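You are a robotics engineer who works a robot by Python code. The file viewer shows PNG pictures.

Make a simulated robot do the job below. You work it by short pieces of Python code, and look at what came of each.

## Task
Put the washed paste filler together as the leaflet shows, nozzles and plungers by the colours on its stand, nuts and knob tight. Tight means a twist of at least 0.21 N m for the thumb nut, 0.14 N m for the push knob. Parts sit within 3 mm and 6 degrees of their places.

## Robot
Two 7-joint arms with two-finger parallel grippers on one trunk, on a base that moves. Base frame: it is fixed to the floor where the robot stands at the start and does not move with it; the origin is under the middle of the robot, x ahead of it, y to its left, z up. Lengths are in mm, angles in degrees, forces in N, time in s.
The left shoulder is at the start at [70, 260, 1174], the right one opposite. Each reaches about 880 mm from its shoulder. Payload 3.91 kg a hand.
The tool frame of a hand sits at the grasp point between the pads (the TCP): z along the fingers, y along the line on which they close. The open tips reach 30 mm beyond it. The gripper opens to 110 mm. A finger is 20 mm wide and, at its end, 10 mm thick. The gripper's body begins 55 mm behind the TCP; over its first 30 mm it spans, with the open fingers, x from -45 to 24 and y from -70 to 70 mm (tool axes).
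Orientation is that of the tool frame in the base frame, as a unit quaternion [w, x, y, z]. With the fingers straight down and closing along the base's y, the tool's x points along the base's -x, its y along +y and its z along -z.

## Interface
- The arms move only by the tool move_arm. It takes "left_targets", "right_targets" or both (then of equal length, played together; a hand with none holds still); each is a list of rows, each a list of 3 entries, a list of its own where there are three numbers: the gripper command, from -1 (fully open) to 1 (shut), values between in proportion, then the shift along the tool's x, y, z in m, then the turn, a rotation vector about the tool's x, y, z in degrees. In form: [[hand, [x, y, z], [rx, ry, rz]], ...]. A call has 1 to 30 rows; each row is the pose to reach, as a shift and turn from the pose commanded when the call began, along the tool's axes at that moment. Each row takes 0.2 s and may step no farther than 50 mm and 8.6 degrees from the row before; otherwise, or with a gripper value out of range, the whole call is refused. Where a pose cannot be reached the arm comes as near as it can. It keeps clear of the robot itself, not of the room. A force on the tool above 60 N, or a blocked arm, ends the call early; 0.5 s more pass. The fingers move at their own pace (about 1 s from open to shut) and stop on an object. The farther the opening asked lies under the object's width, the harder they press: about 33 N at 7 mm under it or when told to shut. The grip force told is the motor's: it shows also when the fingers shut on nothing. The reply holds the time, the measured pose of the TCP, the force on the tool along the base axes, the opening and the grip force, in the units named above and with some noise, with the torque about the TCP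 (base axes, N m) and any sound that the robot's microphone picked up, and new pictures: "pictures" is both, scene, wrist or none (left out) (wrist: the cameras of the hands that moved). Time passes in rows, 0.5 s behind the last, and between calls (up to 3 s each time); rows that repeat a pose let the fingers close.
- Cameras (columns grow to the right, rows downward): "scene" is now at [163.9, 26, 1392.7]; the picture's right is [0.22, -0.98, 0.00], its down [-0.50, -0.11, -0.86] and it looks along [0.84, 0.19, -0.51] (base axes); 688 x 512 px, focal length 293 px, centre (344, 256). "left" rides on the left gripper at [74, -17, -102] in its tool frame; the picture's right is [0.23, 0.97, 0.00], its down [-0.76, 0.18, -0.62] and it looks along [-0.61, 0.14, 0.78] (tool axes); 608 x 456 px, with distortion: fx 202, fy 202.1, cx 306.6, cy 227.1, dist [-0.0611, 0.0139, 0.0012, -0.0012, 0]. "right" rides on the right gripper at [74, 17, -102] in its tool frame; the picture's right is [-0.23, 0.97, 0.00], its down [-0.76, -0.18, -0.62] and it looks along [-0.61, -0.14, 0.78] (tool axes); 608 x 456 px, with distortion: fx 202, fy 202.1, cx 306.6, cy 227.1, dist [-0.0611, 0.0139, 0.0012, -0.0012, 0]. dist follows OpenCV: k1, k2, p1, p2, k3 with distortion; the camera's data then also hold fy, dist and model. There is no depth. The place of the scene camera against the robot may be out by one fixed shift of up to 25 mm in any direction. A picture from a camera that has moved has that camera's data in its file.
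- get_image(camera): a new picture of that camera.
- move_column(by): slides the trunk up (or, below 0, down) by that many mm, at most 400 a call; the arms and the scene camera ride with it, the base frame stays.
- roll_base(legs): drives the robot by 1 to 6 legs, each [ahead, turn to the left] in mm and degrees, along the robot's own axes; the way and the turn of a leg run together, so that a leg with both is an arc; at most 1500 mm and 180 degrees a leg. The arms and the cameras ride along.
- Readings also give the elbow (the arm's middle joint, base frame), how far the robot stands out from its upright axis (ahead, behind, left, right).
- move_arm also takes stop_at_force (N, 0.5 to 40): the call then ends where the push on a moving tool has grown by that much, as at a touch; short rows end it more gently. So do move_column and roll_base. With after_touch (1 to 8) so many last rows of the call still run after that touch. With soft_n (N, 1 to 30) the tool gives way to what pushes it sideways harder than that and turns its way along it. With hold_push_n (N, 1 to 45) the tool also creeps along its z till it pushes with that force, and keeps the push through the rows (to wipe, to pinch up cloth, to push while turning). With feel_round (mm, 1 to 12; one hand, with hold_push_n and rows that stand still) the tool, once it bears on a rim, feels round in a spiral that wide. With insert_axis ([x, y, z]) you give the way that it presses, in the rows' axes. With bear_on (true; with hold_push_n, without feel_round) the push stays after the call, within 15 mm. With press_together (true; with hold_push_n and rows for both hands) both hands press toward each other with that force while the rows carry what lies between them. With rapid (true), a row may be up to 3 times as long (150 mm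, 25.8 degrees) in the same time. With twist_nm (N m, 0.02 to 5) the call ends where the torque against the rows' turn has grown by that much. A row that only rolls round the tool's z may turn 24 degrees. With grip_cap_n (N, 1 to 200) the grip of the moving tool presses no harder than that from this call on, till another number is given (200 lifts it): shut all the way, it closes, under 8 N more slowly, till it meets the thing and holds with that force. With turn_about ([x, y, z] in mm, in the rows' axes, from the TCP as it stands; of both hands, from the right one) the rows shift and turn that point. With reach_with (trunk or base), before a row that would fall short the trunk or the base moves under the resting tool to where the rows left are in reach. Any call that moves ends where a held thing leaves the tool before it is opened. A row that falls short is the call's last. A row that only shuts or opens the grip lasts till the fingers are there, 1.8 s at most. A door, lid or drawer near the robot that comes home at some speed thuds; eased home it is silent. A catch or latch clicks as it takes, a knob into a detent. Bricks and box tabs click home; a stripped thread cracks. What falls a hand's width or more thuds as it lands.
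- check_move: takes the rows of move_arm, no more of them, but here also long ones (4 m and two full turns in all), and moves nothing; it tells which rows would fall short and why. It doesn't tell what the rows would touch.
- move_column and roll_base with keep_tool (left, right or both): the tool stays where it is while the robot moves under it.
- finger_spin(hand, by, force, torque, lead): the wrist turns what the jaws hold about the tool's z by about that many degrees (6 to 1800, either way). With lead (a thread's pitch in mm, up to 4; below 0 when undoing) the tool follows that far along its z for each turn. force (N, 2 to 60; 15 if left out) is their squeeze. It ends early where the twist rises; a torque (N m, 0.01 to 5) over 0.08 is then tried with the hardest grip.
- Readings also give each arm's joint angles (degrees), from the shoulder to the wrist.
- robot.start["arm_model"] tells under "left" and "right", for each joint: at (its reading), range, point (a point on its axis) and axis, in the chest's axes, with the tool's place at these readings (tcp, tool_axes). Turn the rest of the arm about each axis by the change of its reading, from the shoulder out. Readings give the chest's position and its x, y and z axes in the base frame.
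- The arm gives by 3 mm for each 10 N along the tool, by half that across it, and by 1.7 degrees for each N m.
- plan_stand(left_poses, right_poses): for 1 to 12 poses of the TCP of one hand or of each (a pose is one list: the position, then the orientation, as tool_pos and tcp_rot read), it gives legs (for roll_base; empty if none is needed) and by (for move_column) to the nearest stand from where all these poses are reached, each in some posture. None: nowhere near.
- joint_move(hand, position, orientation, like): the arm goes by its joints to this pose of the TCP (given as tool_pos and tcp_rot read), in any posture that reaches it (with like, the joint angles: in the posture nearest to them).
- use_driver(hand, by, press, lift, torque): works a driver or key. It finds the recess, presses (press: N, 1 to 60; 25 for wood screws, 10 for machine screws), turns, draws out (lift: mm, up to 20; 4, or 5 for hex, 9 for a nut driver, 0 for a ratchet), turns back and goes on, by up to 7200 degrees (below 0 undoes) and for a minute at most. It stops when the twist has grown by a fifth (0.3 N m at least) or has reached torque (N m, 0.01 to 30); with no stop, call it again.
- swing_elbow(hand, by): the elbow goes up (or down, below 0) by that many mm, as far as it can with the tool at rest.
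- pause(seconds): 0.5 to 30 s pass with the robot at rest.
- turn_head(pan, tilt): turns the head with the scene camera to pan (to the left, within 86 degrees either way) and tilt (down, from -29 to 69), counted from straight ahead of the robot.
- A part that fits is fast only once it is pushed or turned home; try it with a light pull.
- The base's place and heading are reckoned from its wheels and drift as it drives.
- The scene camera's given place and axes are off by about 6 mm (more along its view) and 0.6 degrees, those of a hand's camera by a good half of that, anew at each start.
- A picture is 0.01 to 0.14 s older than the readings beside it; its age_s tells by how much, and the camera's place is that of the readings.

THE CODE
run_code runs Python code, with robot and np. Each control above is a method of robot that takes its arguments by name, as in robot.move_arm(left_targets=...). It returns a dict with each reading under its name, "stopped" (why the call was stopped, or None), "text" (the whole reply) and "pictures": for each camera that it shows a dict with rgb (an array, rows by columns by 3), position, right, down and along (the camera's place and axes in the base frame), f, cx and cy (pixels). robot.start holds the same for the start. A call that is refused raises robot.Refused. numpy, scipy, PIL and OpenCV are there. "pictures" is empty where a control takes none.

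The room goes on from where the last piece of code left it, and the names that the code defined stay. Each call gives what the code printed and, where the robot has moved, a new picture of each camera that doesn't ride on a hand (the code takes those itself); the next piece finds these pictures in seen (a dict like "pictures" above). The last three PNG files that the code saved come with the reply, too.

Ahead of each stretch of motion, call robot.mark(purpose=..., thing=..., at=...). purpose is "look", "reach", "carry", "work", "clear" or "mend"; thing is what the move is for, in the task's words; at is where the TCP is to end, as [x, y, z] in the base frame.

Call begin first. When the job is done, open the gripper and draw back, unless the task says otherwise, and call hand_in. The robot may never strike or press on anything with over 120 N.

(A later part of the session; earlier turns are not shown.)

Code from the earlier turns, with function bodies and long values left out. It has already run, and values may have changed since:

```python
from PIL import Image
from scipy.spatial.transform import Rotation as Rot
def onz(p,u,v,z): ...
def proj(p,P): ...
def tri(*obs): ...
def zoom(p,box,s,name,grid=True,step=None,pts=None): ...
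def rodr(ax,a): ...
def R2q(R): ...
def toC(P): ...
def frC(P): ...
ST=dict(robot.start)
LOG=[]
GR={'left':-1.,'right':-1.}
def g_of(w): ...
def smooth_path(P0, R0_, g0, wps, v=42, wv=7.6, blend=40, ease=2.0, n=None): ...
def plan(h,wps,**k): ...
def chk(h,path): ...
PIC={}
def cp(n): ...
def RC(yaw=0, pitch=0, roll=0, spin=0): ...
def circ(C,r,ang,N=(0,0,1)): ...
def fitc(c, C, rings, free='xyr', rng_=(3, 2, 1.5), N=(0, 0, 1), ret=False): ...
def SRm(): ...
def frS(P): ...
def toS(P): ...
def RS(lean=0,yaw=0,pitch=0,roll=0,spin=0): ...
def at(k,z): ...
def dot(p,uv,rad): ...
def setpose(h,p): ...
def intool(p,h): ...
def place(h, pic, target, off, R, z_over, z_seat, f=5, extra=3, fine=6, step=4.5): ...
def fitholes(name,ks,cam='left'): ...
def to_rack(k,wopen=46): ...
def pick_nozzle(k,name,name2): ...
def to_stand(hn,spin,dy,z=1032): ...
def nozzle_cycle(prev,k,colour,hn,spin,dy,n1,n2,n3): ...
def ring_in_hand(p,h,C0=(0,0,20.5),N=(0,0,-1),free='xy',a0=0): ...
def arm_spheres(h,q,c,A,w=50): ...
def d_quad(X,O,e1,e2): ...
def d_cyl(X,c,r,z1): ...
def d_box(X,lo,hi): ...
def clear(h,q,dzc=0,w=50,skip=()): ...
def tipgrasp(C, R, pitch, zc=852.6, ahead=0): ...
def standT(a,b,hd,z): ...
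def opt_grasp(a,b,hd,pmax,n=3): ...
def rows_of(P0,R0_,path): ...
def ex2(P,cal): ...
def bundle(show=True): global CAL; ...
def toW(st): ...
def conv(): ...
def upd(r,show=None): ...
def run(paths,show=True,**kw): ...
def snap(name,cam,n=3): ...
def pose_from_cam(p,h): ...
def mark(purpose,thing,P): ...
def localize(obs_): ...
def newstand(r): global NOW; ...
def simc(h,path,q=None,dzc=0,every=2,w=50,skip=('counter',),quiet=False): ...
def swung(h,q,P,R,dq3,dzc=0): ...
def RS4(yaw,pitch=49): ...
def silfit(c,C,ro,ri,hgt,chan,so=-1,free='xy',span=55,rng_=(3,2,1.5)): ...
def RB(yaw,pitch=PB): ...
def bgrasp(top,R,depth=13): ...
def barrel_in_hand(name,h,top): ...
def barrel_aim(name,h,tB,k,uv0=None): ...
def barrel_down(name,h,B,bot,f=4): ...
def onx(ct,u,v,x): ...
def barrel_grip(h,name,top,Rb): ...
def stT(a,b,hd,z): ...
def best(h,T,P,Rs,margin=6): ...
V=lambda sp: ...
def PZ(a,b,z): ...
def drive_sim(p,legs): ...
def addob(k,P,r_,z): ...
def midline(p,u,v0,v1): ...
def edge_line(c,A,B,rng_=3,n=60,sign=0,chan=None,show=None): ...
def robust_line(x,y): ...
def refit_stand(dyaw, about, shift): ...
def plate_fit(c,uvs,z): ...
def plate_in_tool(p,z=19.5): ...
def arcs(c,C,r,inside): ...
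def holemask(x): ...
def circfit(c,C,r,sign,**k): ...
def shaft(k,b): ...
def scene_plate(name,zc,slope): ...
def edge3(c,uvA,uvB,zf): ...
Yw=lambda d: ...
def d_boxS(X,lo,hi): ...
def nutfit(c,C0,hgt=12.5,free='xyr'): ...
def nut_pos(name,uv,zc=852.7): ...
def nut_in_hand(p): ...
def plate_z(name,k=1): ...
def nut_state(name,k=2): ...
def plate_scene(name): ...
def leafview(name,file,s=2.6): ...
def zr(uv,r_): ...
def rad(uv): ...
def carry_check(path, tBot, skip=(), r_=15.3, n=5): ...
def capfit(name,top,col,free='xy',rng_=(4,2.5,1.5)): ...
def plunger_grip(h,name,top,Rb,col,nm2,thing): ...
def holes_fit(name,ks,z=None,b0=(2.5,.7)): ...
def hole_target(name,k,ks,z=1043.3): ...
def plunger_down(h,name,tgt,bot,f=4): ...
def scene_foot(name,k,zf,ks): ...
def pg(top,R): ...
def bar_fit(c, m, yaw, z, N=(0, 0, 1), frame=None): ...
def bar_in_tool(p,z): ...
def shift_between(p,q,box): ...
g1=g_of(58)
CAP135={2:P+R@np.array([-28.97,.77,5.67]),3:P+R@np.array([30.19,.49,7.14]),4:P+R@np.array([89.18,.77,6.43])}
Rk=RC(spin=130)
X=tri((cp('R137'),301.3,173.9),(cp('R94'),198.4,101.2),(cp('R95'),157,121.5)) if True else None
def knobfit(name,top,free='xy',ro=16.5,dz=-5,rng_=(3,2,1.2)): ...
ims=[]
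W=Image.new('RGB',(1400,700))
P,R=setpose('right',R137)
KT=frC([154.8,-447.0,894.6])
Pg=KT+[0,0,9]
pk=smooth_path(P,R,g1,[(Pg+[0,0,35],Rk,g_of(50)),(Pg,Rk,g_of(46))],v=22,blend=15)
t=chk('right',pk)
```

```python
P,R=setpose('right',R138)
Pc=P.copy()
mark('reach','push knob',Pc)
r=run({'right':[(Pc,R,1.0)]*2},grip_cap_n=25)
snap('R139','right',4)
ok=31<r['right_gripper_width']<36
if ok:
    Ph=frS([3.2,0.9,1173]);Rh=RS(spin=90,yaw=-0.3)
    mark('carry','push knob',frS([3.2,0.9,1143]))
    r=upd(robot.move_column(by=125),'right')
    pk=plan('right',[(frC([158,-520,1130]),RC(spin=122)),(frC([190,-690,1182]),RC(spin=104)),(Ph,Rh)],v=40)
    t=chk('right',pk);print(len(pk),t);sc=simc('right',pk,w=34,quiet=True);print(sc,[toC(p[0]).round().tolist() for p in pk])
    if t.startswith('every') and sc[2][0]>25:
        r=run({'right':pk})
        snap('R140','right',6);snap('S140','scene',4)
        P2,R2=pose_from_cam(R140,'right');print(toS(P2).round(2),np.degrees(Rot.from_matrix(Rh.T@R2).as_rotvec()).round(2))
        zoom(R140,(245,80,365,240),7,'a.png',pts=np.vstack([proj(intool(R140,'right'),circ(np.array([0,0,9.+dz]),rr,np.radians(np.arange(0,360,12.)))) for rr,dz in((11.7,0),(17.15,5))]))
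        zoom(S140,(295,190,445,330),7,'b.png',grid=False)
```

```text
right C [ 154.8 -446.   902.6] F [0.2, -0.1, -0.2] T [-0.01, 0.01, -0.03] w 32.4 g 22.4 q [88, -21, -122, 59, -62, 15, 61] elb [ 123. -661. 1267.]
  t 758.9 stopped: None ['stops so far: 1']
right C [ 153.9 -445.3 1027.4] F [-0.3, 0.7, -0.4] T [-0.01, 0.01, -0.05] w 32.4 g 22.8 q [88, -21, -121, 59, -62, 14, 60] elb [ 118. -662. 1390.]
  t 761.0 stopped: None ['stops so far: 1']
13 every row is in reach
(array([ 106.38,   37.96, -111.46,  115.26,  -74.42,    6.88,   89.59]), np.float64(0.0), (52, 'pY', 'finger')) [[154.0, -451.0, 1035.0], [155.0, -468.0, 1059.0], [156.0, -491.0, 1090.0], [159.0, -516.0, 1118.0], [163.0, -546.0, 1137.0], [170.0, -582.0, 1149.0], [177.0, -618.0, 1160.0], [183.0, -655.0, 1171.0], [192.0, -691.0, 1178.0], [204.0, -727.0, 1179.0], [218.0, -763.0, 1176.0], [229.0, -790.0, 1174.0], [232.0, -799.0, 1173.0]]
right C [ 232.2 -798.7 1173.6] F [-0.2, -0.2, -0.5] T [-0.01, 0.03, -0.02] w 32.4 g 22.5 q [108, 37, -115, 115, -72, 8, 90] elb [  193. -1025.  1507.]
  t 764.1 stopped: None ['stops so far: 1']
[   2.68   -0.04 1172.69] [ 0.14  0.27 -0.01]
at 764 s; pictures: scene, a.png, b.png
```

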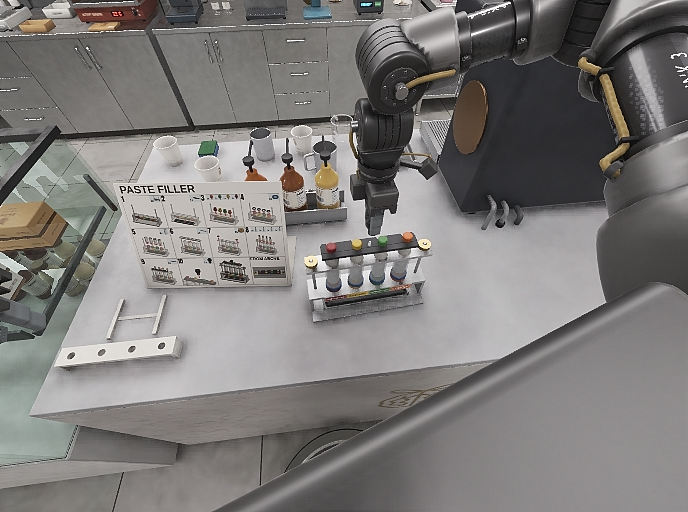

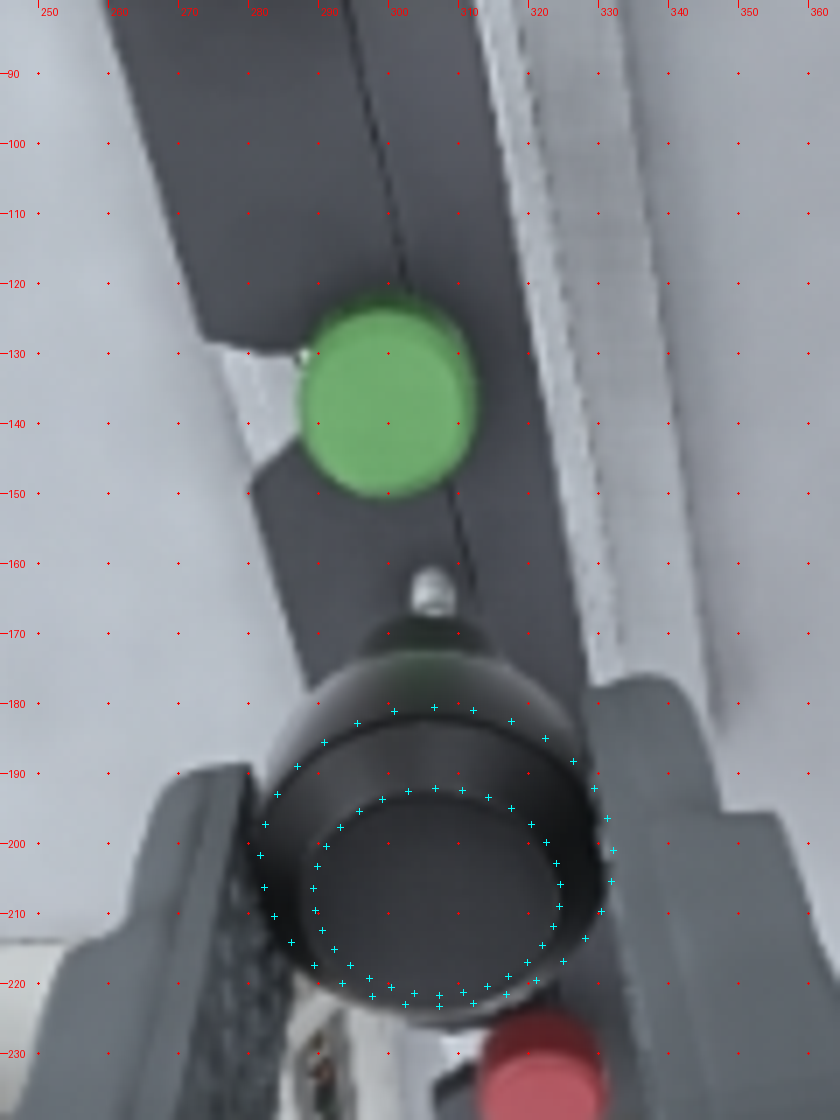

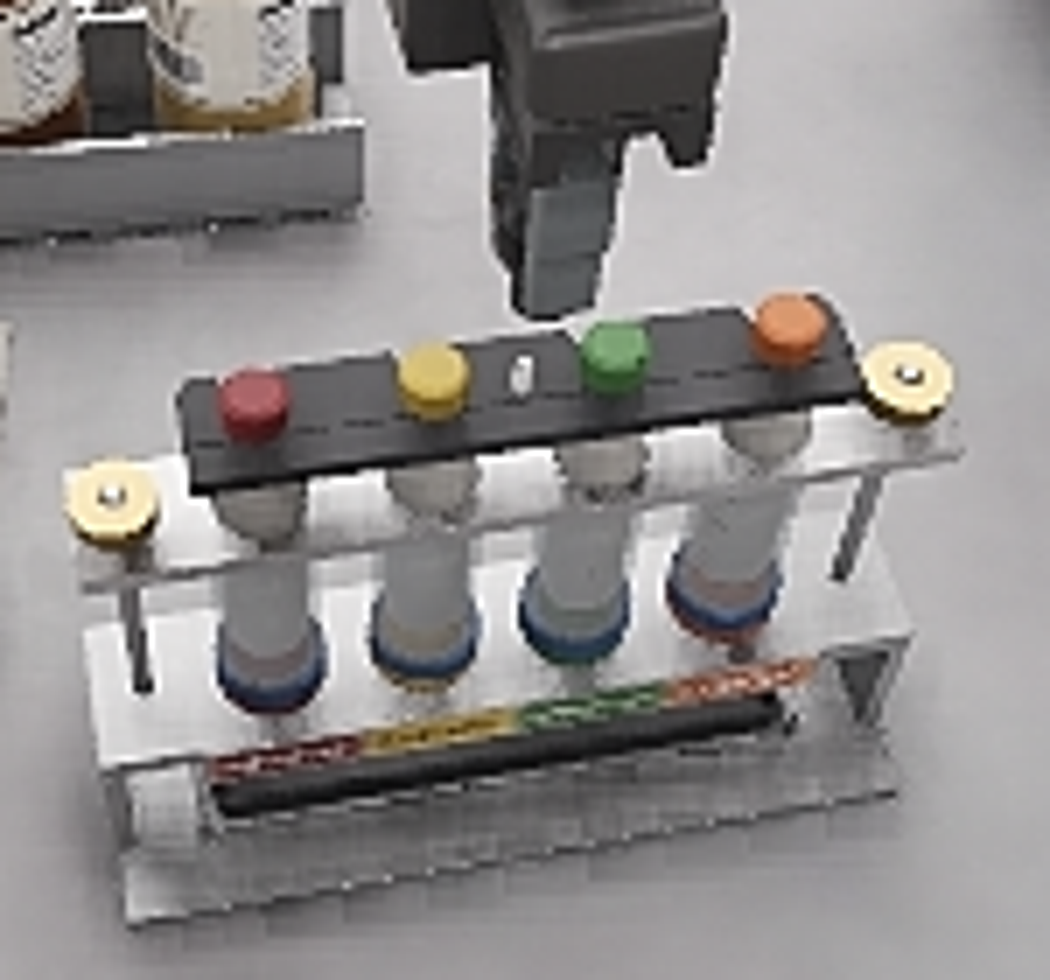

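```python
P,R=pose_from_cam(R140,'right');c=cp('R140');ct=intool(R140,'right')
zoom(R140,(290,150,322,182),28,'a.png',step=5)
rgb=np.array(R140['rgb'],float).mean(2)
for v in range(158,170): print(v,rgb[v,301:312].round().astype(int))
# knob in the tool frame
f=fitc(ct,np.array([-.5,-.4,9.]),[dict(r=11.7,chan=[1,1,1],sign=0,ang=np.arange(-80,81,5.))],free='xy',rng_=(1.5,1));print('top',f['C'].round(2),f['mad'])
f=fitc(ct,np.array([-.5,-.4,51.]),[dict(r=10.5,chan=[1,1,1],sign=1,ang=np.arange(-40,65,4.))],free='xy',rng_=(2,1));print('foot now',f['C'].round(2),f['mad'])
c8=intool(R138,'right')
f=fitc(c8,np.array([0,0,9.]),[dict(r=11.7,chan=[1,1,1],sign=0,ang=np.arange(-80,81,5.))],free='xy',rng_=(1.5,1));print('top 138',f['C'].round(2),f['mad'])
for nm in('R138','R139'):
    f=fitc(intool(PIC[nm][0],'right'),np.array([0,0,50.5]),[dict(r=10.5,chan=[1,1,1],sign=1,ang=np.arange(-40,65,4.))],free='xyr',rng_=(2,1));print('foot',nm,f['C'].round(2),f['r'],f['mad'])
for i,col in((3,'G'),(4,'O')):
    f=capfit('R140',CAP135[i]+[-1,0,0],col,free='xy');print(i,'S',toS(f['C']).round(2),toS(CAP135[i]).round(2))
```

```text
158 [75 73 71 70 70 70 69 69 69 66 48]
159 [73 72 69 67 70 68 67 66 66 66 49]
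160 [72 70 67 65 68 74 71 65 61 65 56]
161 [ 70  67  63  76 103 119 105  79  60  63  59]
162 [ 68  64  66 122 161 152 136 107  74  63  61]
163 [ 67  64  76 150 175 157 138 119  95  66  63]
164 [ 68  64  83 173 198 179 156 129 124  73  65]
165 [ 69  63  90 182 194 163 141 136 135  75  68]
166 [ 72  66  88 153 135 124 114 115 120  74  71]
167 [ 72  67  72  97 108 140 144 117 107  73  72]
168 [62 56 48 47 48 57 58 57 61 57 66]
169 [52 49 46 44 42 41 41 43 44 47 53]
top [-0.1  -0.77  9.  ] 0.09017798447688302
foot now [ 0.01 -0.92 51.  ] 0.08180356976491493
top 138 [0.14 0.24 9.  ] 0.09990070613340502
foot R138 [ 0.98  0.05 50.5 ] [10.21] 0.04635539508570362
foot R139 [ 0.77 -0.72 50.5 ] [10.12] 0.0274161316649317
cap [ 233.32 -825.77 1095.39] [11. 11.] 0.32 [43, 40]
3 S [   2.83  -26.24 1095.39] [   4.18  -27.9  1095.39]
cap [ 236.98 -883.7  1096.12] [11. 11.] 0.11 [43, 43]
4 S [   2.88  -84.29 1096.12] [   3.49  -86.89 1096.12]
at 764 s; pictures: a.png
```

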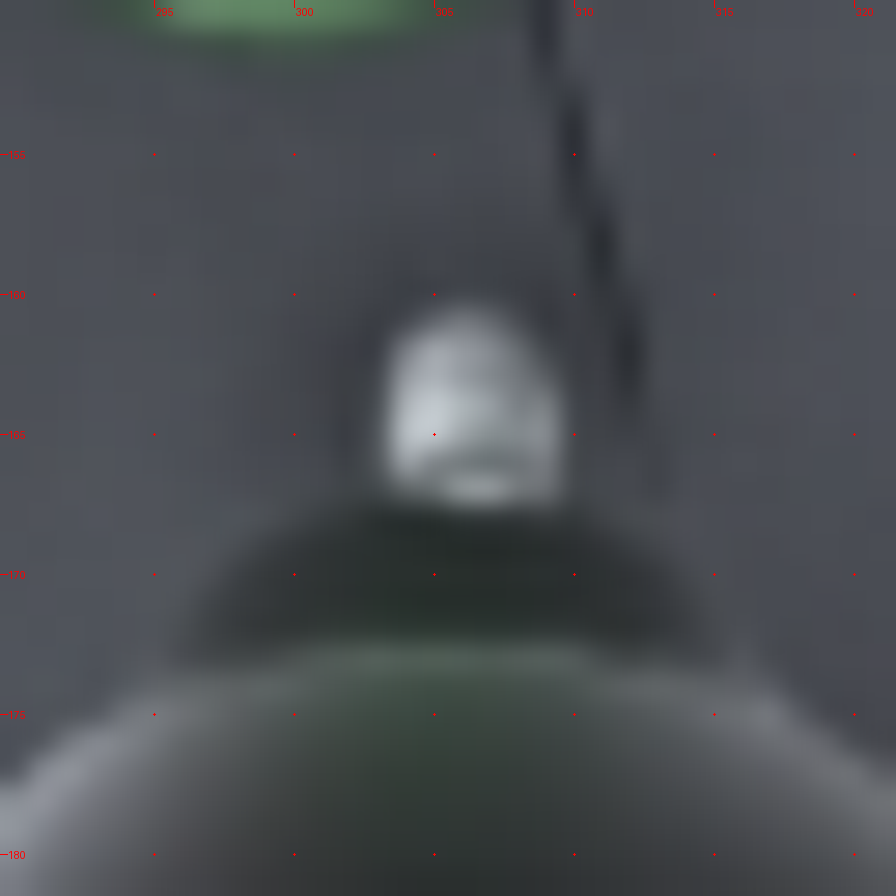

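```python
zb=P[2]-1080.2
b=onz(ct,306.2,160.6,zb);t_=onz(ct,306.4,166.3,zb-12)
print(zb,b.round(2),(b-[3.0,0.7,0]).round(2),(t_-[2.1,0.5,0]).round(2))
# same features in the close picture, for the offsets to the stud's axis
c5=intool(R135,'right');print(onz(c5,306.6,191.8,22.3).round(2),onz(c5,307,202.3,10.3).round(2),onz(c5,307,204.9,10.3).round(2))
for i,col in((3,'G'),(4,'O')):
    for fr in('xy','xyz'):
        f=capfit('R140',CAP135[i]+[-1,2,0],col,free=fr);print(i,(R.T@(f['C']-P)).round(2))
X_,E=edge_line(ct,np.r_[10,20.5,zb],np.r_[100,20.5,zb],n=40,rng_=3);print('front',robust_line(X_[:,0],X_[:,1]))
X_,E=edge_line(ct,np.r_[44,-21.7,zb],np.r_[72,-21.7,zb],n=40,rng_=3);print('tooth',robust_line(X_[:,0]-58,X_[:,1]))
```

```text
92.49381964955478 [-0.   -0.28 92.49] [-3.   -0.98 92.49] [-3.05 -0.85 80.49]
[ 4.37  0.79 22.3 ] [ 3.29  0.76 10.3 ] [ 1.31  0.3  10.3 ]
cap [ 233.32 -825.82 1095.39] [11. 11.] 0.3 [43, 38]
3 [25.89 -0.11 77.43]
cap [ 233.91 -823.91 1089.1 ] [11. 11.] 0.2 [43, 43]
3 [23.99 -0.79 83.71]
cap [ 236.98 -883.7  1096.12] [11. 11.] 0.12 [43, 43]
4 [83.89 -0.45 76.97]
cap [ 237.   -883.72 1095.94] [11. 11.] 0.11 [43, 43]
4 [83.91 -0.46 77.15]
front (array([19.12,  0.01]), np.float64(0.06008611823797594))
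tooth (array([-21.91,   0.01]), np.float64(0.04299139099489402))
at 764 s; pictures: none, as the robot has not moved
```

```python
P,R=setpose('right',R140)
Pn=P+R@np.array([-4.0,-0.1,25.5])
pk=smooth_path(P,R,1.0,[(Pn,Rh,1.0)],v=10,blend=1)
mark('carry','push knob',Pn-[0,0,6])
r=run({'right':pk})
snap('R141','right',6)
P,R=pose_from_cam(R141,'right');print(toS(P).round(2),np.degrees(Rot.from_matrix(Rh.T@R).as_rotvec()).round(2))
ct=intool(R141,'right')
for i,col in((3,'G'),(4,'O')):
    for fr in('xy','xyz'):
        f=capfit('R141',CAP135[i]+[-1,1,0],col,free=fr);print(i,(R.T@(f['C']-P)).round(2))
zb=P[2]-1079.5
X_,E=edge_line(ct,np.r_[15,20,zb],np.r_[100,20,zb],n=40,rng_=3);print('front',robust_line(X_[:,0],X_[:,1]))
X_,E=edge_line(ct,np.r_[44,-21.7,zb],np.r_[72,-21.7,zb],n=40,rng_=3);print('tooth',robust_line(X_[:,0]-58,X_[:,1]))
zoom(R141,(225,20,365,240),5,'a.png')
```

```text
right C [ 231.1 -795.8 1149.2] F [-0.2, -0.1, -0.3] T [0.0, 0.0, 0.01] w 32.4 g 22.6 q [105, 37, -115, 114, -70, 4, 89] elb [  196. -1017.  1490.]
  t 765.4 stopped: None ['stops so far: 1']
[   2.79    3.87 1148.81] [ 0.18 -0.12 -0.06]
cap [ 233.73 -826.05 1095.39] [11. 11.] 0.29 [43, 43]
3 [30.54 -0.4  53.36]
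cap [ 234.18 -825.04 1091.68] [11. 11.] 0.17 [43, 43]
3 [29.56 -0.89 57.07]
cap [ 237.4  -884.41 1096.12] [11. 11.] 0.1 [43, 43]
4 [89.01 -0.66 52.51]
cap [ 237.39 -884.39 1096.22] [11. 11.] 0.1 [43, 43]
4 [88.99 -0.65 52.41]
front (array([18.96,  0.01]), np.float64(0.05150107037020568))
tooth (array([-22.52,   0.01]), np.float64(0.047462799981696335))
at 765 s; pictures: scene, a.png
```

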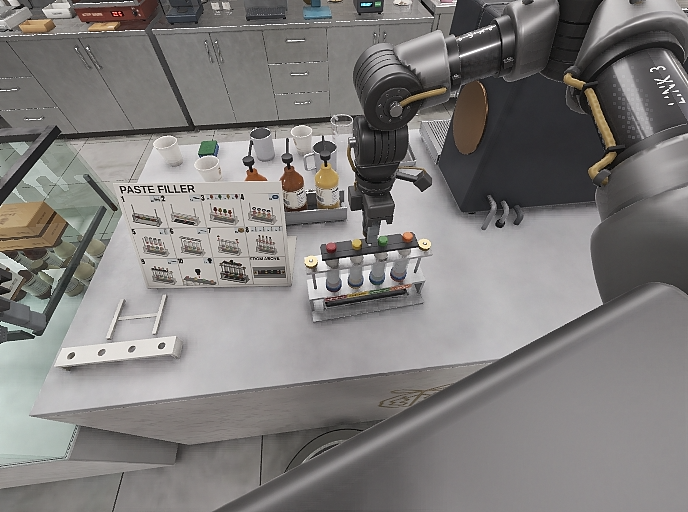

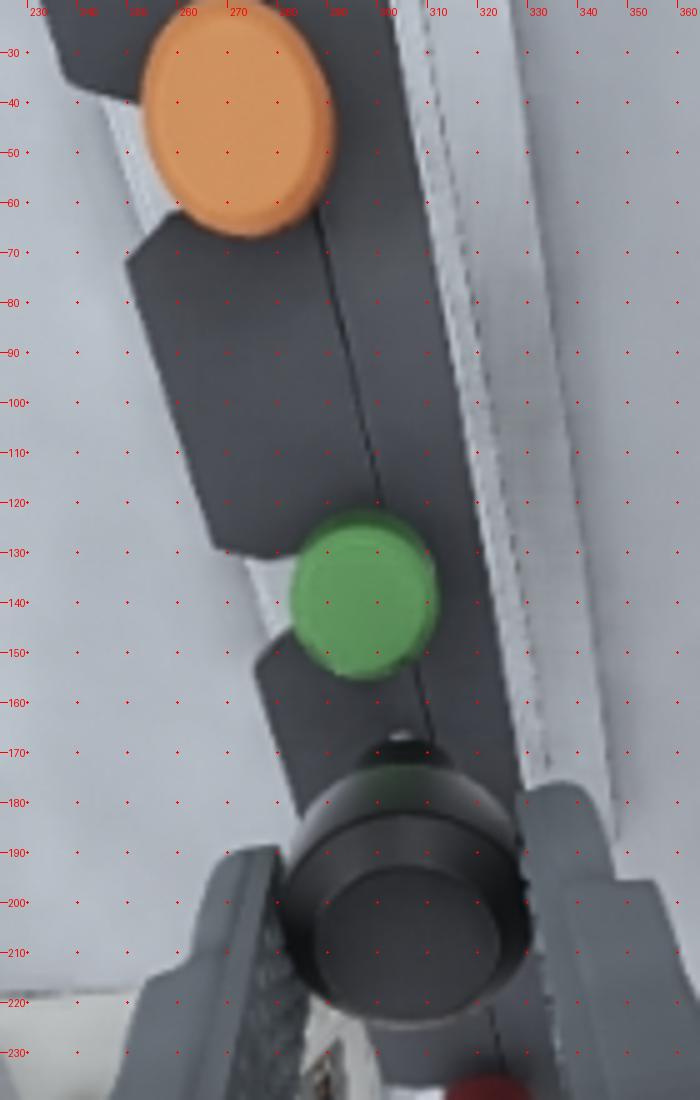

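```python
print((onz(ct,305.0,165.9,70)-[3.0,0.7,0]).round(2))
P,R=setpose('right',R141)
o=R@np.array([0.9,-0.3,0])
path=[(P+o*min(1,d/3)+np.array([0,0,-d]),Rh,1.0) for d in (1.5,3,4.5,5.5,6.5,7.5,8.5,9.5,10.5,11.5,12.5,13.5,14.5)]
mark('carry','push knob',P+[0,0,-9])
r=run({'right':path},stop_at_force=3)
print(r['stopped'])
snap('R142','right',6)
P,R=pose_from_cam(R142,'right');print(toS(P).round(2),np.degrees(Rot.from_matrix(Rh.T@R).as_rotvec()).round(2))
ct=intool(R142,'right')
for i,col in((3,'G'),(4,'O')):
    for fr in('xyz',):
        f=capfit('R142',CAP135[i]+[-1,1,0],col,free=fr);print(i,(R.T@(f['C']-P)).round(2))
f=fitc(ct,np.array([-.5,-.4,51.]),[dict(r=10.5,chan=[1,1,1],sign=1,ang=np.arange(-40,65,4.))],free='xy',rng_=(2,1));print('foot now',f['C'].round(2),f['mad'])
zoom(R142,(225,20,365,240),5,'a.png')
```

```text
[ 0.94 -1.24 70.  ]
right C [ 231.8 -797.  1135.8] F [-0.4, -0.5, 0.7] T [-0.04, 0.09, 0.02] w 32.4 g 22.8 q [104, 36, -117, 114, -69, 4, 89] elb [  199. -1017.  1485.]
  t 768.2 stopped: None ['stops so far: 1']
None
[   2.94    2.83 1133.95] [ 0.09 -0.17  0.02]
cap [ 233.63 -825.47 1092.57] [11. 11.] 0.16 [43, 43]
3 [28.92 -0.31 41.3 ]
cap [ 236.57 -884.21 1095.22] [11. 11.] 0.13 [43, 41]
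4 [87.72  0.09 38.47]
foot now [ 0.22 -0.82 51.  ] 0.036593403262816945
at 768 s; pictures: scene, a.png
```

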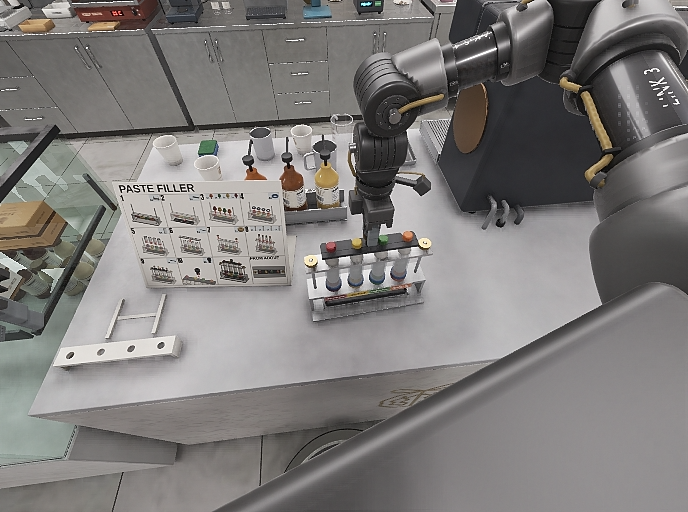

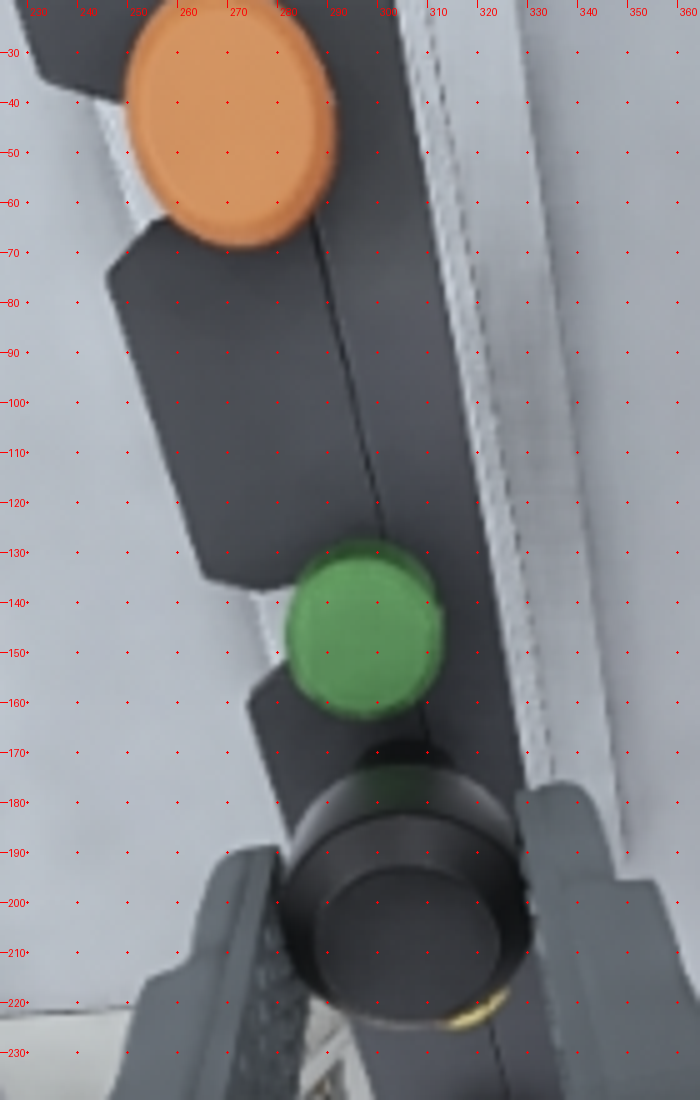

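```python
P,R=setpose('right',R142)
path=[(P+np.array([0,0,-d]),R,1.0) for d in (0.6,1.2,1.8,2.4,3.0,3.6,4.2)]
mark('carry','push knob',P+[0,0,-2])
r=run({'right':path},stop_at_force=2)
print(r['stopped'])
snap('R143','right',6)
P,R=pose_from_cam(R143,'right');print(toS(P).round(2),np.degrees(Rot.from_matrix(Rh.T@R).as_rotvec()).round(2))
def capstool(nm):
    P,R=pose_from_cam(PIC[nm][0],'right');o=[]
    for i,col in((3,'G'),(4,'O')):
        f=capfit(nm,CAP135[i]+[-1,1,0],col,free='xyz');o.append((R.T@(f['C']-P)).round(2))
    return o
print(capstool('R143'))
print([l for l in LOG if l and 'rolled' in l][-3:] and [ [x for x in l.split('\n') if 'roll' in x or 'stopp' in x] for l in LOG if l and 'rolled' in l])
```

```text
right C [ 231.7 -796.8 1135.8] F [0.2, -0.1, 0.6] T [-0.02, 0.0, 0.0] w 32.4 g 22.4 q [104, 36, -117, 114, -69, 4, 89] elb [  199. -1017.  1485.]
  t 769.1 stopped: stopped in row 2 (right hand): the force on the tool changed by as much as was asked; the commanded pose now lies on the row's line, as far along as t ['stops so far: 1']
stopped in row 2 (right hand): the force on the tool changed by as much as was asked; the commanded pose now lies on the row's line, as far along as the tool got
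[   2.78    2.98 1133.94] [ 0.1  -0.17  0.01]
cap [ 233.46 -825.36 1092.64] [11. 11.] 0.16 [43, 43]
cap [ 236.51 -884.25 1095.03] [11. 11.] 0.12 [43, 41]
[array([28.94, -0.29, 41.22]), array([87.91,  0.  , 38.66])]
[['fingers rolled: 720.0'], ['fingers rolled: 480.0'], ['fingers rolled: 600.0'], ['fingers rolled: -220.0'], ['fingers rolled: 1060.0'], ['fingers rolled: 427.0', 'stopped: the twist at the wrist rose to the torque asked for'], ['fingers rolled: 321.0', 'stopped: the twist at the wrist rose to the torque asked for'], ['fingers rolled: 360.0']]
at 769 s; pictures: scene
```

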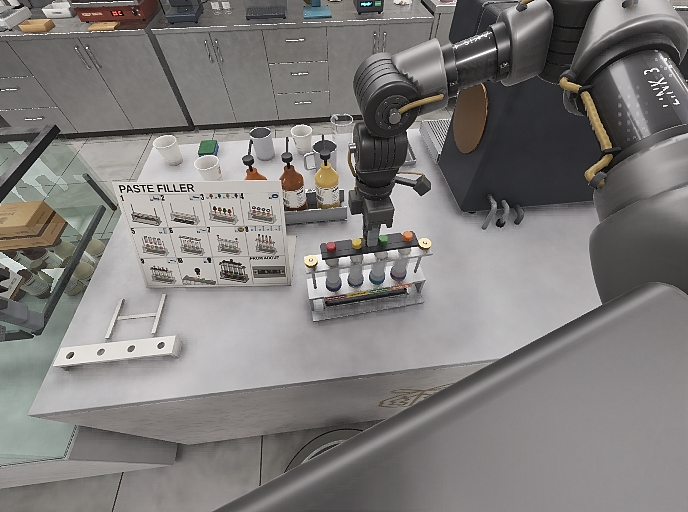

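```python
snap('S143','scene',6)
mark('work','push knob',P+[0,0,-4])
r=upd(robot.finger_spin(hand='right',by=720,force=15,torque=0.21,lead=1.0),'right')
GR['right']=g_of(r['right_gripper_width'])
snap('R144','right',6);snap('S144','scene',6)
P,R=pose_from_cam(R144,'right');print(toS(P).round(2),np.degrees(Rot.from_matrix(Rh.T@R).as_rotvec()).round(2))
Image.fromarray(R144['rgb'].astype(np.uint8)).resize((1216,912),Image.BICUBIC).save('a.png')
zoom(S144,(295,190,445,330),7,'b.png',grid=False)
```

```text
right C [ 228.4 -797.4 1134. ] F [-1.1, -0.9, 0.0] T [0.0, -0.01, -0.01] w 50.9 g 0.0 q [93, 40, -98, 114, -84, -1, 88] elb [  198. -1030.  1427.]
  t 817.2 stopped: None ['stops so far: 1', 'fingers rolled: 720.0', 'strokes: 5']
[  -0.49    2.38 1133.24] [ 0.62 -0.42  0.29]
at 817 s; pictures: scene, a.png, b.png
```

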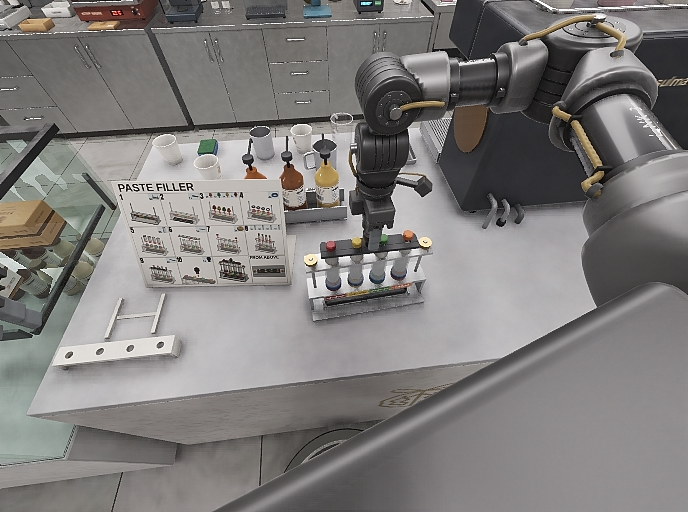

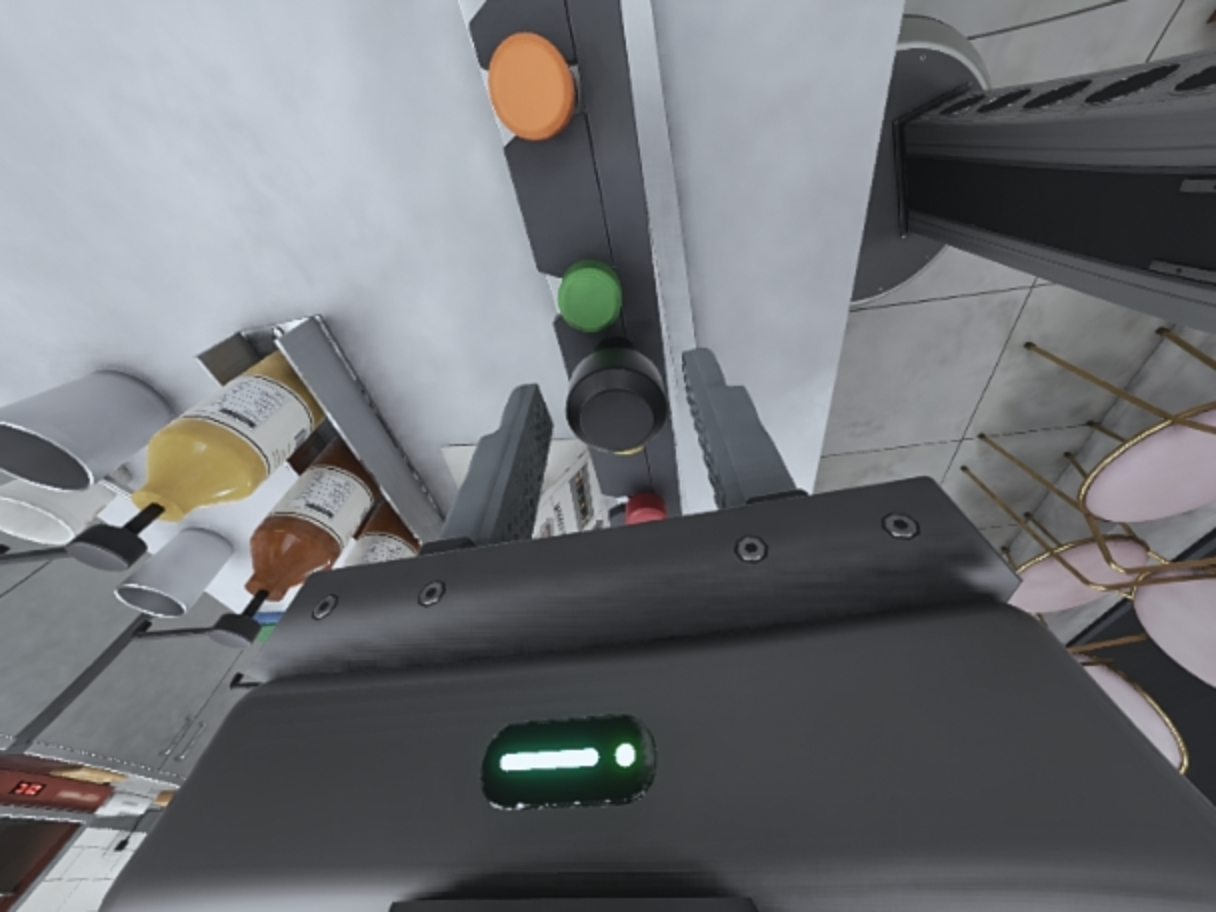

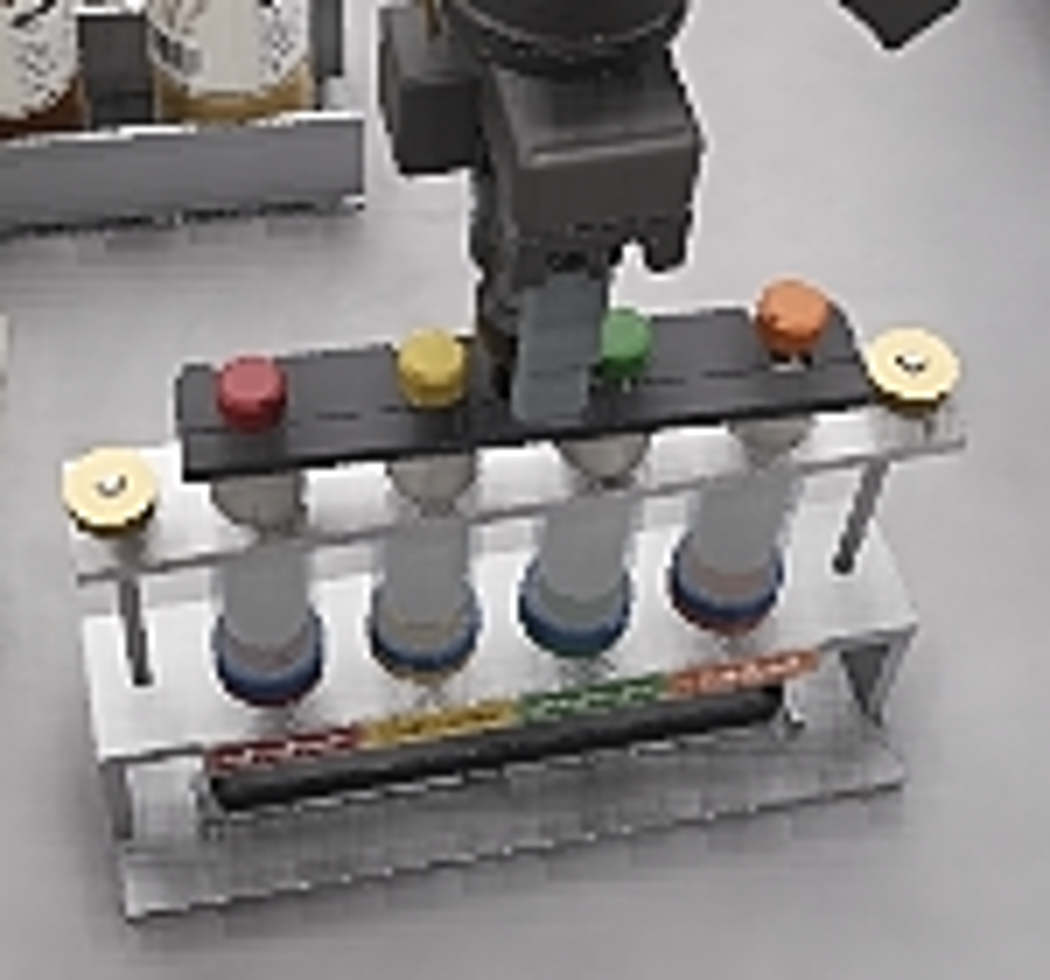

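```python
def barstate(nm,zt=1079.0):
    p=PIC[nm][0];P,R=pose_from_cam(p,'right');c=cp(nm);out={}
    best_=None
    for yaw in (0,-2,-4,-6):
        # guess: pivot about the red neck
        def S2(x,y): 
            a=np.radians(yaw);d=np.array([x,y-88.]);return frS([3+d[0]*np.cos(a)-d[1]*np.sin(a)*-1*-1,88+d[0]*np.sin(a)+d[1]*np.cos(a)+2,zt])
        try:
            X_,E=edge_line(c,S2(-20,-20),S2(-20,-100),n=40,rng_=3)
            XS=np.array([toS(x) for x in X_]);pp,mad=robust_line(XS[:,1],XS[:,0])
            print(' guess',yaw,'front edge x at y=0 %.2f yaw %.2f mad %.2f n %d'%(pp[0],-np.degrees(pp[1]),mad,len(XS)))
        except Exception as e: print(e)
def knobtool(nm,top=(0,0,10.)):
    ct=intool(PIC[nm][0],'right')
    f=fitc(ct,np.array(top,float),[dict(r=11.7,chan=[1,1,1],sign=0,ang=np.arange(-110,111,5.)),dict(r=17.15,dz=5,chan=[1,1,1],sign=1,ang=np.r_[np.arange(-60,61,5.),np.arange(80,150,5.),np.arange(-150,-79,5.)])],free='xyz',rng_=(2.5,1.5,1))
    return f
for nm in('R138','R143','R144'):
    f=knobtool(nm,(0,0.5,9.5));print(nm,f['C'].round(2),round(f['mad'],2),f['n'])
barstate('R143');barstate('R144')
print(capstool('R144'))
zoom(R144,(225,0,365,260),4.5,'a.png',pts=f['out'])
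```

```text
R138 [1.38 0.43 6.57] 0.11 [38, 54]
R143 [ 1.56 -0.45  5.87] 0.19 [41, 47]
R144 [-0.1   0.38  6.91] 0.16 [37, 47]
 guess 0 front edge x at y=0 -16.44 yaw -0.86 mad 0.04 n 40
 guess -2 front edge x at y=0 -20.23 yaw -0.82 mad 0.21 n 33
 guess -4 front edge x at y=0 -24.64 yaw -4.03 mad 0.18 n 19
 guess -6 front edge x at y=0 -30.05 yaw -1.05 mad 0.15 n 28
 guess 0 front edge x at y=0 -18.25 yaw -0.00 mad 0.00 n 1
 guess -2 front edge x at y=0 -20.70 yaw -3.17 mad 0.11 n 19
 guess -4 front edge x at y=0 -21.92 yaw -3.16 mad 0.05 n 5
 guess -6 front edge x at y=0 -33.44 yaw -0.33 mad 0.10 n 22
cap [ 232.76 -825.34 1093.41] [11. 11.] 0.13 [43, 43]
cap [ 236.17 -885.07 1095.12] [11. 11.] 0.13 [43, 41]
[array([28.43, -2.65, 39.65]), array([88.24, -2.97, 37.5 ])]
at 817 s; pictures: a.png
```

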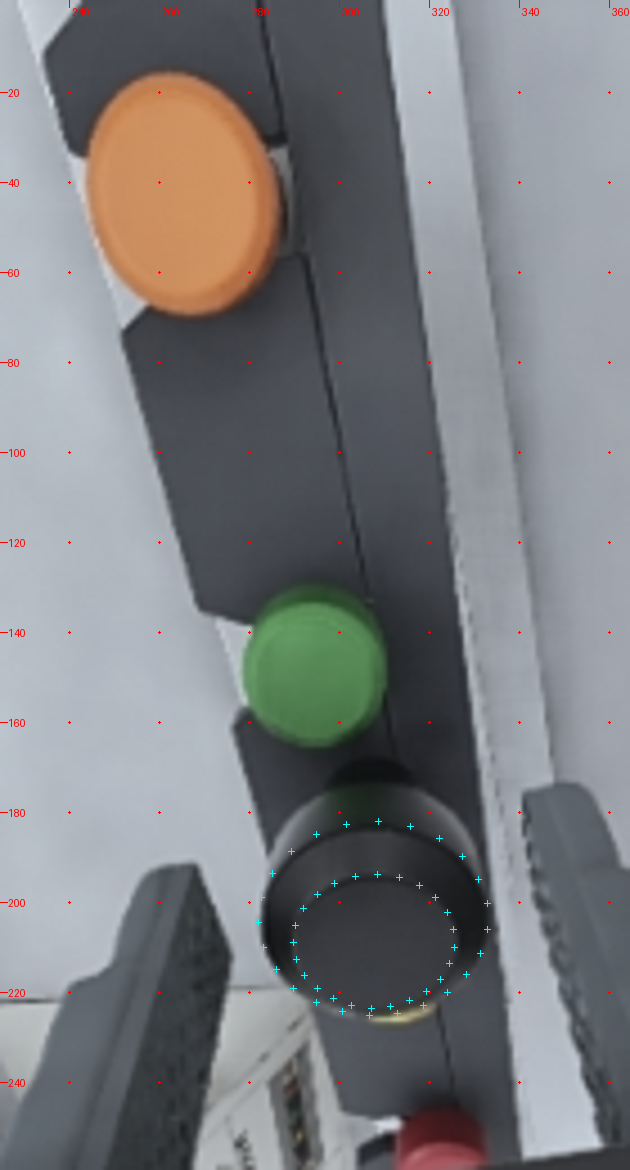

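```python
P,R=setpose('right',R144)
PK=frS([2.8,2.6,1131.7])
Z=np.array([0,0,1.])
def rollR(th): return Rh@rodr([0,0,1],np.radians(th))
for th in (70,-120,-180,-240):
    n=int(abs(th)/20)+1
    print(th,chk('right',[(PK,rollR(th*(i+1)/n),GR['right']) for i in range(n)]))
mark('mend','push bar',PK)
r=upd(robot.swing_elbow(hand='right',by=55),'right')
snap('R145','right',6)
P,R=pose_from_cam(R145,'right');print(toS(P).round(2),np.degrees(Rot.from_matrix(Rh.T@R).as_rotvec()).round(2))
print(knobtool('R145',(0,.5,7))['C'].round(2),capstool('R145'))
```

```text
70 every row is in reach
-120 every row is in reach
-180 every row is in reach
-240 every row is in reach
right C [ 228.4 -797.4 1134.2] F [0.4, -0.3, 0.6] T [0.01, 0.01, 0.0] w 50.9 g 0.1 q [103, 37, -115, 115, -70, 2, 90] elb [  199. -1019.  1480.]
  t 818.4 stopped: None ['stops so far: 1']
[  -0.4     2.42 1133.51] [ 0.61 -0.4   0.27]
cap [ 232.97 -825.26 1092.83] [11. 11.] 0.16 [43, 43]
cap [ 236.31 -885.11 1095.07] [11. 11.] 0.1 [43, 40]
[-0.01  0.36  7.11] [array([28.39, -2.76, 40.51]), array([88.31, -2.99, 37.85])]
at 818 s; pictures: scene
```

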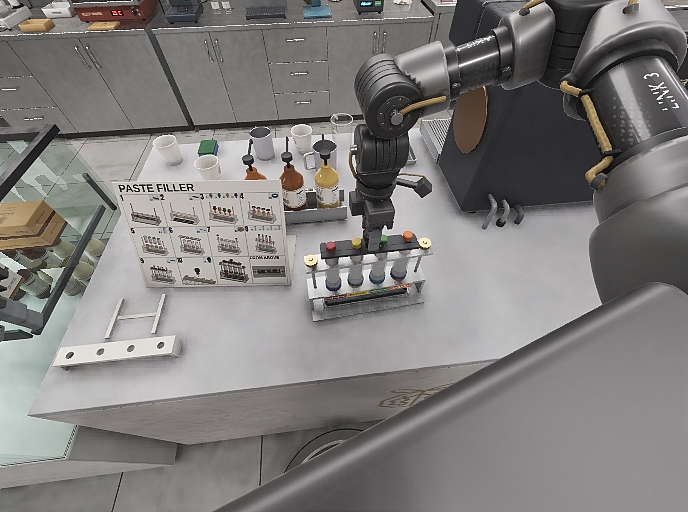

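```python
P,R=setpose('right',R145)
P1=P+R@np.array([-1.2,0.7,0.8])
mark('mend','push bar',frS([2.9,2.7,1132]))
r=run({'right':[(P1,Rh,g_of(40)),(P1,Rh,1.0),(P1,Rh,1.0)]},grip_cap_n=10)
PK=frS([3.0,2.7,P1[2]-0.4])
path=[(P1+(PK-P1)*k,Rh,1.0) for k in(0.2,0.45,0.7,0.9,1.0)]
setpose('right',R145);ST['right_tool_pos']=P1.tolist();ST['right_tcp_rot']=R2q(Rh)
r=run({'right':path},stop_at_force=5)
snap('R146','right',6)
P,R=pose_from_cam(R146,'right');print(toS(P).round(2),np.degrees(Rot.from_matrix(Rh.T@R).as_rotvec()).round(2))
print(knobtool('R146',(1,-.4,6))['C'].round(2),capstool('R146'));barstate('R146')
zoom(R146,(225,0,365,260),4.5,'a.png')
```

```text
right C [ 229.1 -795.  1132.6] F [0.3, 0.4, 0.5] T [0.0, -0.05, -0.01] w 33.0 g 7.7 q [103, 37, -115, 114, -71, 3, 89] elb [  203. -1017.  1474.]
  t 820.2 stopped: None ['stops so far: 1']
right C [ 231.2 -796.4 1132. ] F [-1.4, -0.6, -0.8] T [0.0, 0.07, 0.04] w 33.0 g 7.4 q [103, 37, -115, 113, -71, 3, 88] elb [  203. -1017.  1474.]
  t 821.5 stopped: None ['stops so far: 1']
[   2.74    3.03 1133.7 ] [-0.1   0.21 -0.29]
cap [ 233.2  -825.9  1094.38] [11. 11.] 0.19 [43, 41]
cap [ 237.25 -885.05 1097.09] [11. 11.] 0.11 [43, 41]
[ 1.66 -0.47  5.38] [array([29.26, -0.04, 39.42]), array([88.55, -0.42, 36.93])]
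 guess 0 front edge x at y=0 -16.90 yaw -1.86 mad 0.14 n 23
 guess -2 front edge x at y=0 -19.92 yaw -1.04 mad 0.22 n 29
 guess -4 front edge x at y=0 -25.06 yaw -3.66 mad 0.25 n 18
 guess -6 front edge x at y=0 -30.12 yaw -0.95 mad 0.15 n 27
at 822 s; pictures: scene, a.png
```

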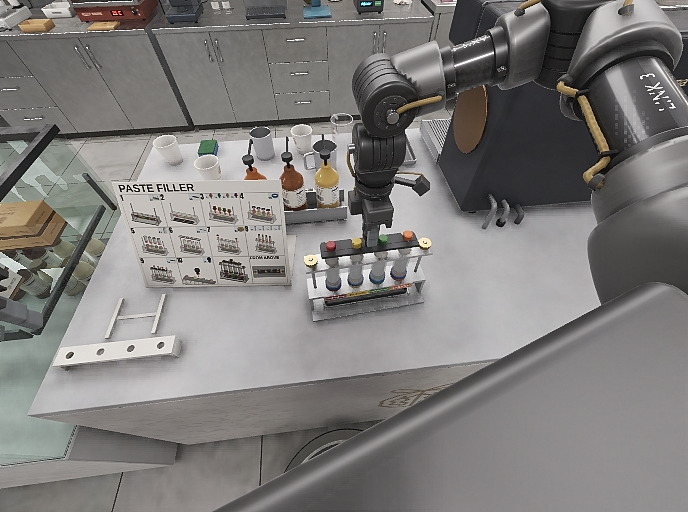

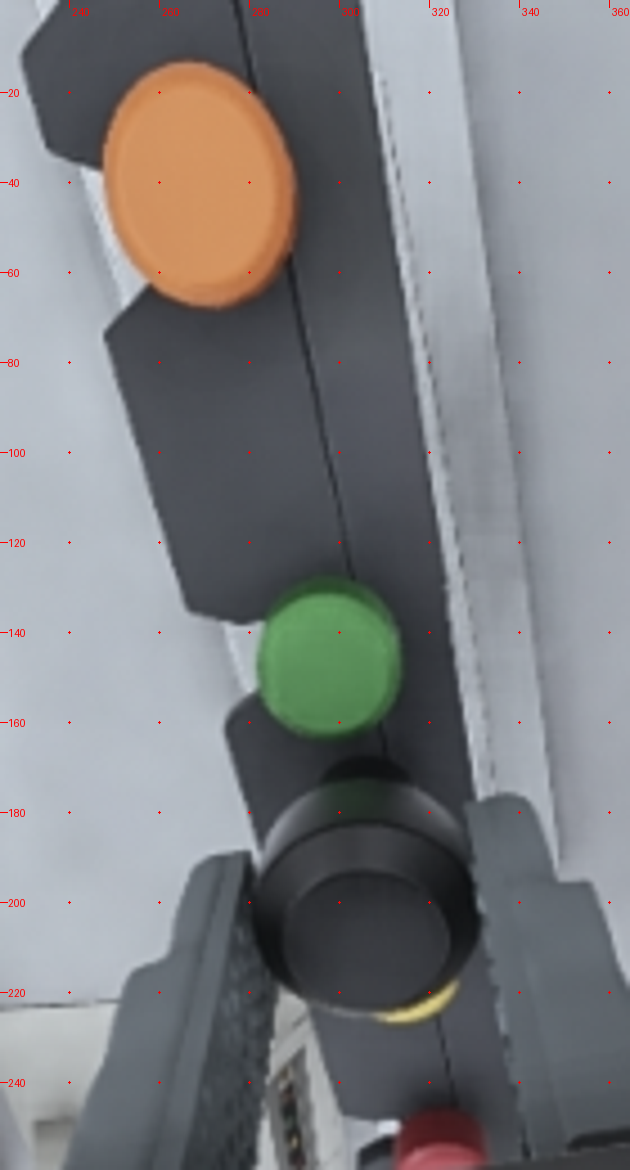

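```python
def ease(total,step):
    n=int(np.ceil(abs(total)/step+1));w=np.ones(n);w[0]=w[-1]=.5
    return np.cumsum(w)/w.sum()*total
def turn(total,step=11,lead=1.0,**kw):
    rows=[[1.0,[0,0,round(lead*th/360/1000,7)],[0,0,round(float(th),3)]] for th in ease(total,step)]
    r=upd(robot.move_arm(right_targets=rows,**kw),'right');GR['right']=1.0
    return r
def regrip(back,w=43,cap=None):
    go_=g_of(w)
    rows=[[go_,[0,0,0],[0,0,0]]]+[[go_,[0,0,0],[0,0,round(float(-th),3)]] for th in ease(back,23)]+[[1.0,[0,0,0],[0,0,-back]]]*2
    kw={} if cap is None else dict(grip_cap_n=cap)
    r=upd(robot.move_arm(right_targets=rows,**kw),'right');GR['right']=1.0
    return r
mark('work','push knob',PK-[0,0,2])
r=turn(68,twist_nm=0.08)
if not r['stopped']:
    r=regrip(308)
    snap('S147','scene',4);zoom(S147,(295,190,445,330),7,'b.png',grid=False)
    if not r['stopped'] and 31<r['right_gripper_width']<35.5:
        r=turn(308,twist_nm=0.08)
snap('R148','right',6);snap('S148','scene',4)
zoom(S148,(295,190,445,330),7,'c.png',grid=False)
Image.fromarray(R148['rgb'].astype(np.uint8)).resize((1216,912),Image.BICUBIC).save('a.png')
```

```text
right C [ 233.5 -796.8 1130.7] F [-0.2, -0.6, -0.2] T [0.02, 0.01, 0.01] w 33.0 g 7.4 q [103, 37, -115, 113, -71, 3, 156] elb [  198. -1015.  1473.]
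  t 823.7 stopped: None ['stops so far: 1']
right C [ 231.9 -797.7 1132.6] F [1.0, -2.3, 0.4] T [0.0, 0.05, 0.01] w 32.6 g 8.7 q [110, 34, -126, 114, -61, 5, -150] elb [  197. -1004.  1508.]
  t 828.8 stopped: None ['stops so far: 1']
right C [ 230.6 -796.3 1132.2] F [-1.2, 0.2, 0.0] T [-0.03, 0.02, -0.12] w 32.9 g 8.9 q [102, 37, -113, 113, -72, 3, 127] elb [  201. -1016.  1467.]
  t 834.7 stopped: stopped in row 28 (right hand): the torque grew by the amount asked; the commanded pose is now the measured one ['stops so far: 1']
at 835 s; pictures: scene, b.png, c.png, a.png
```

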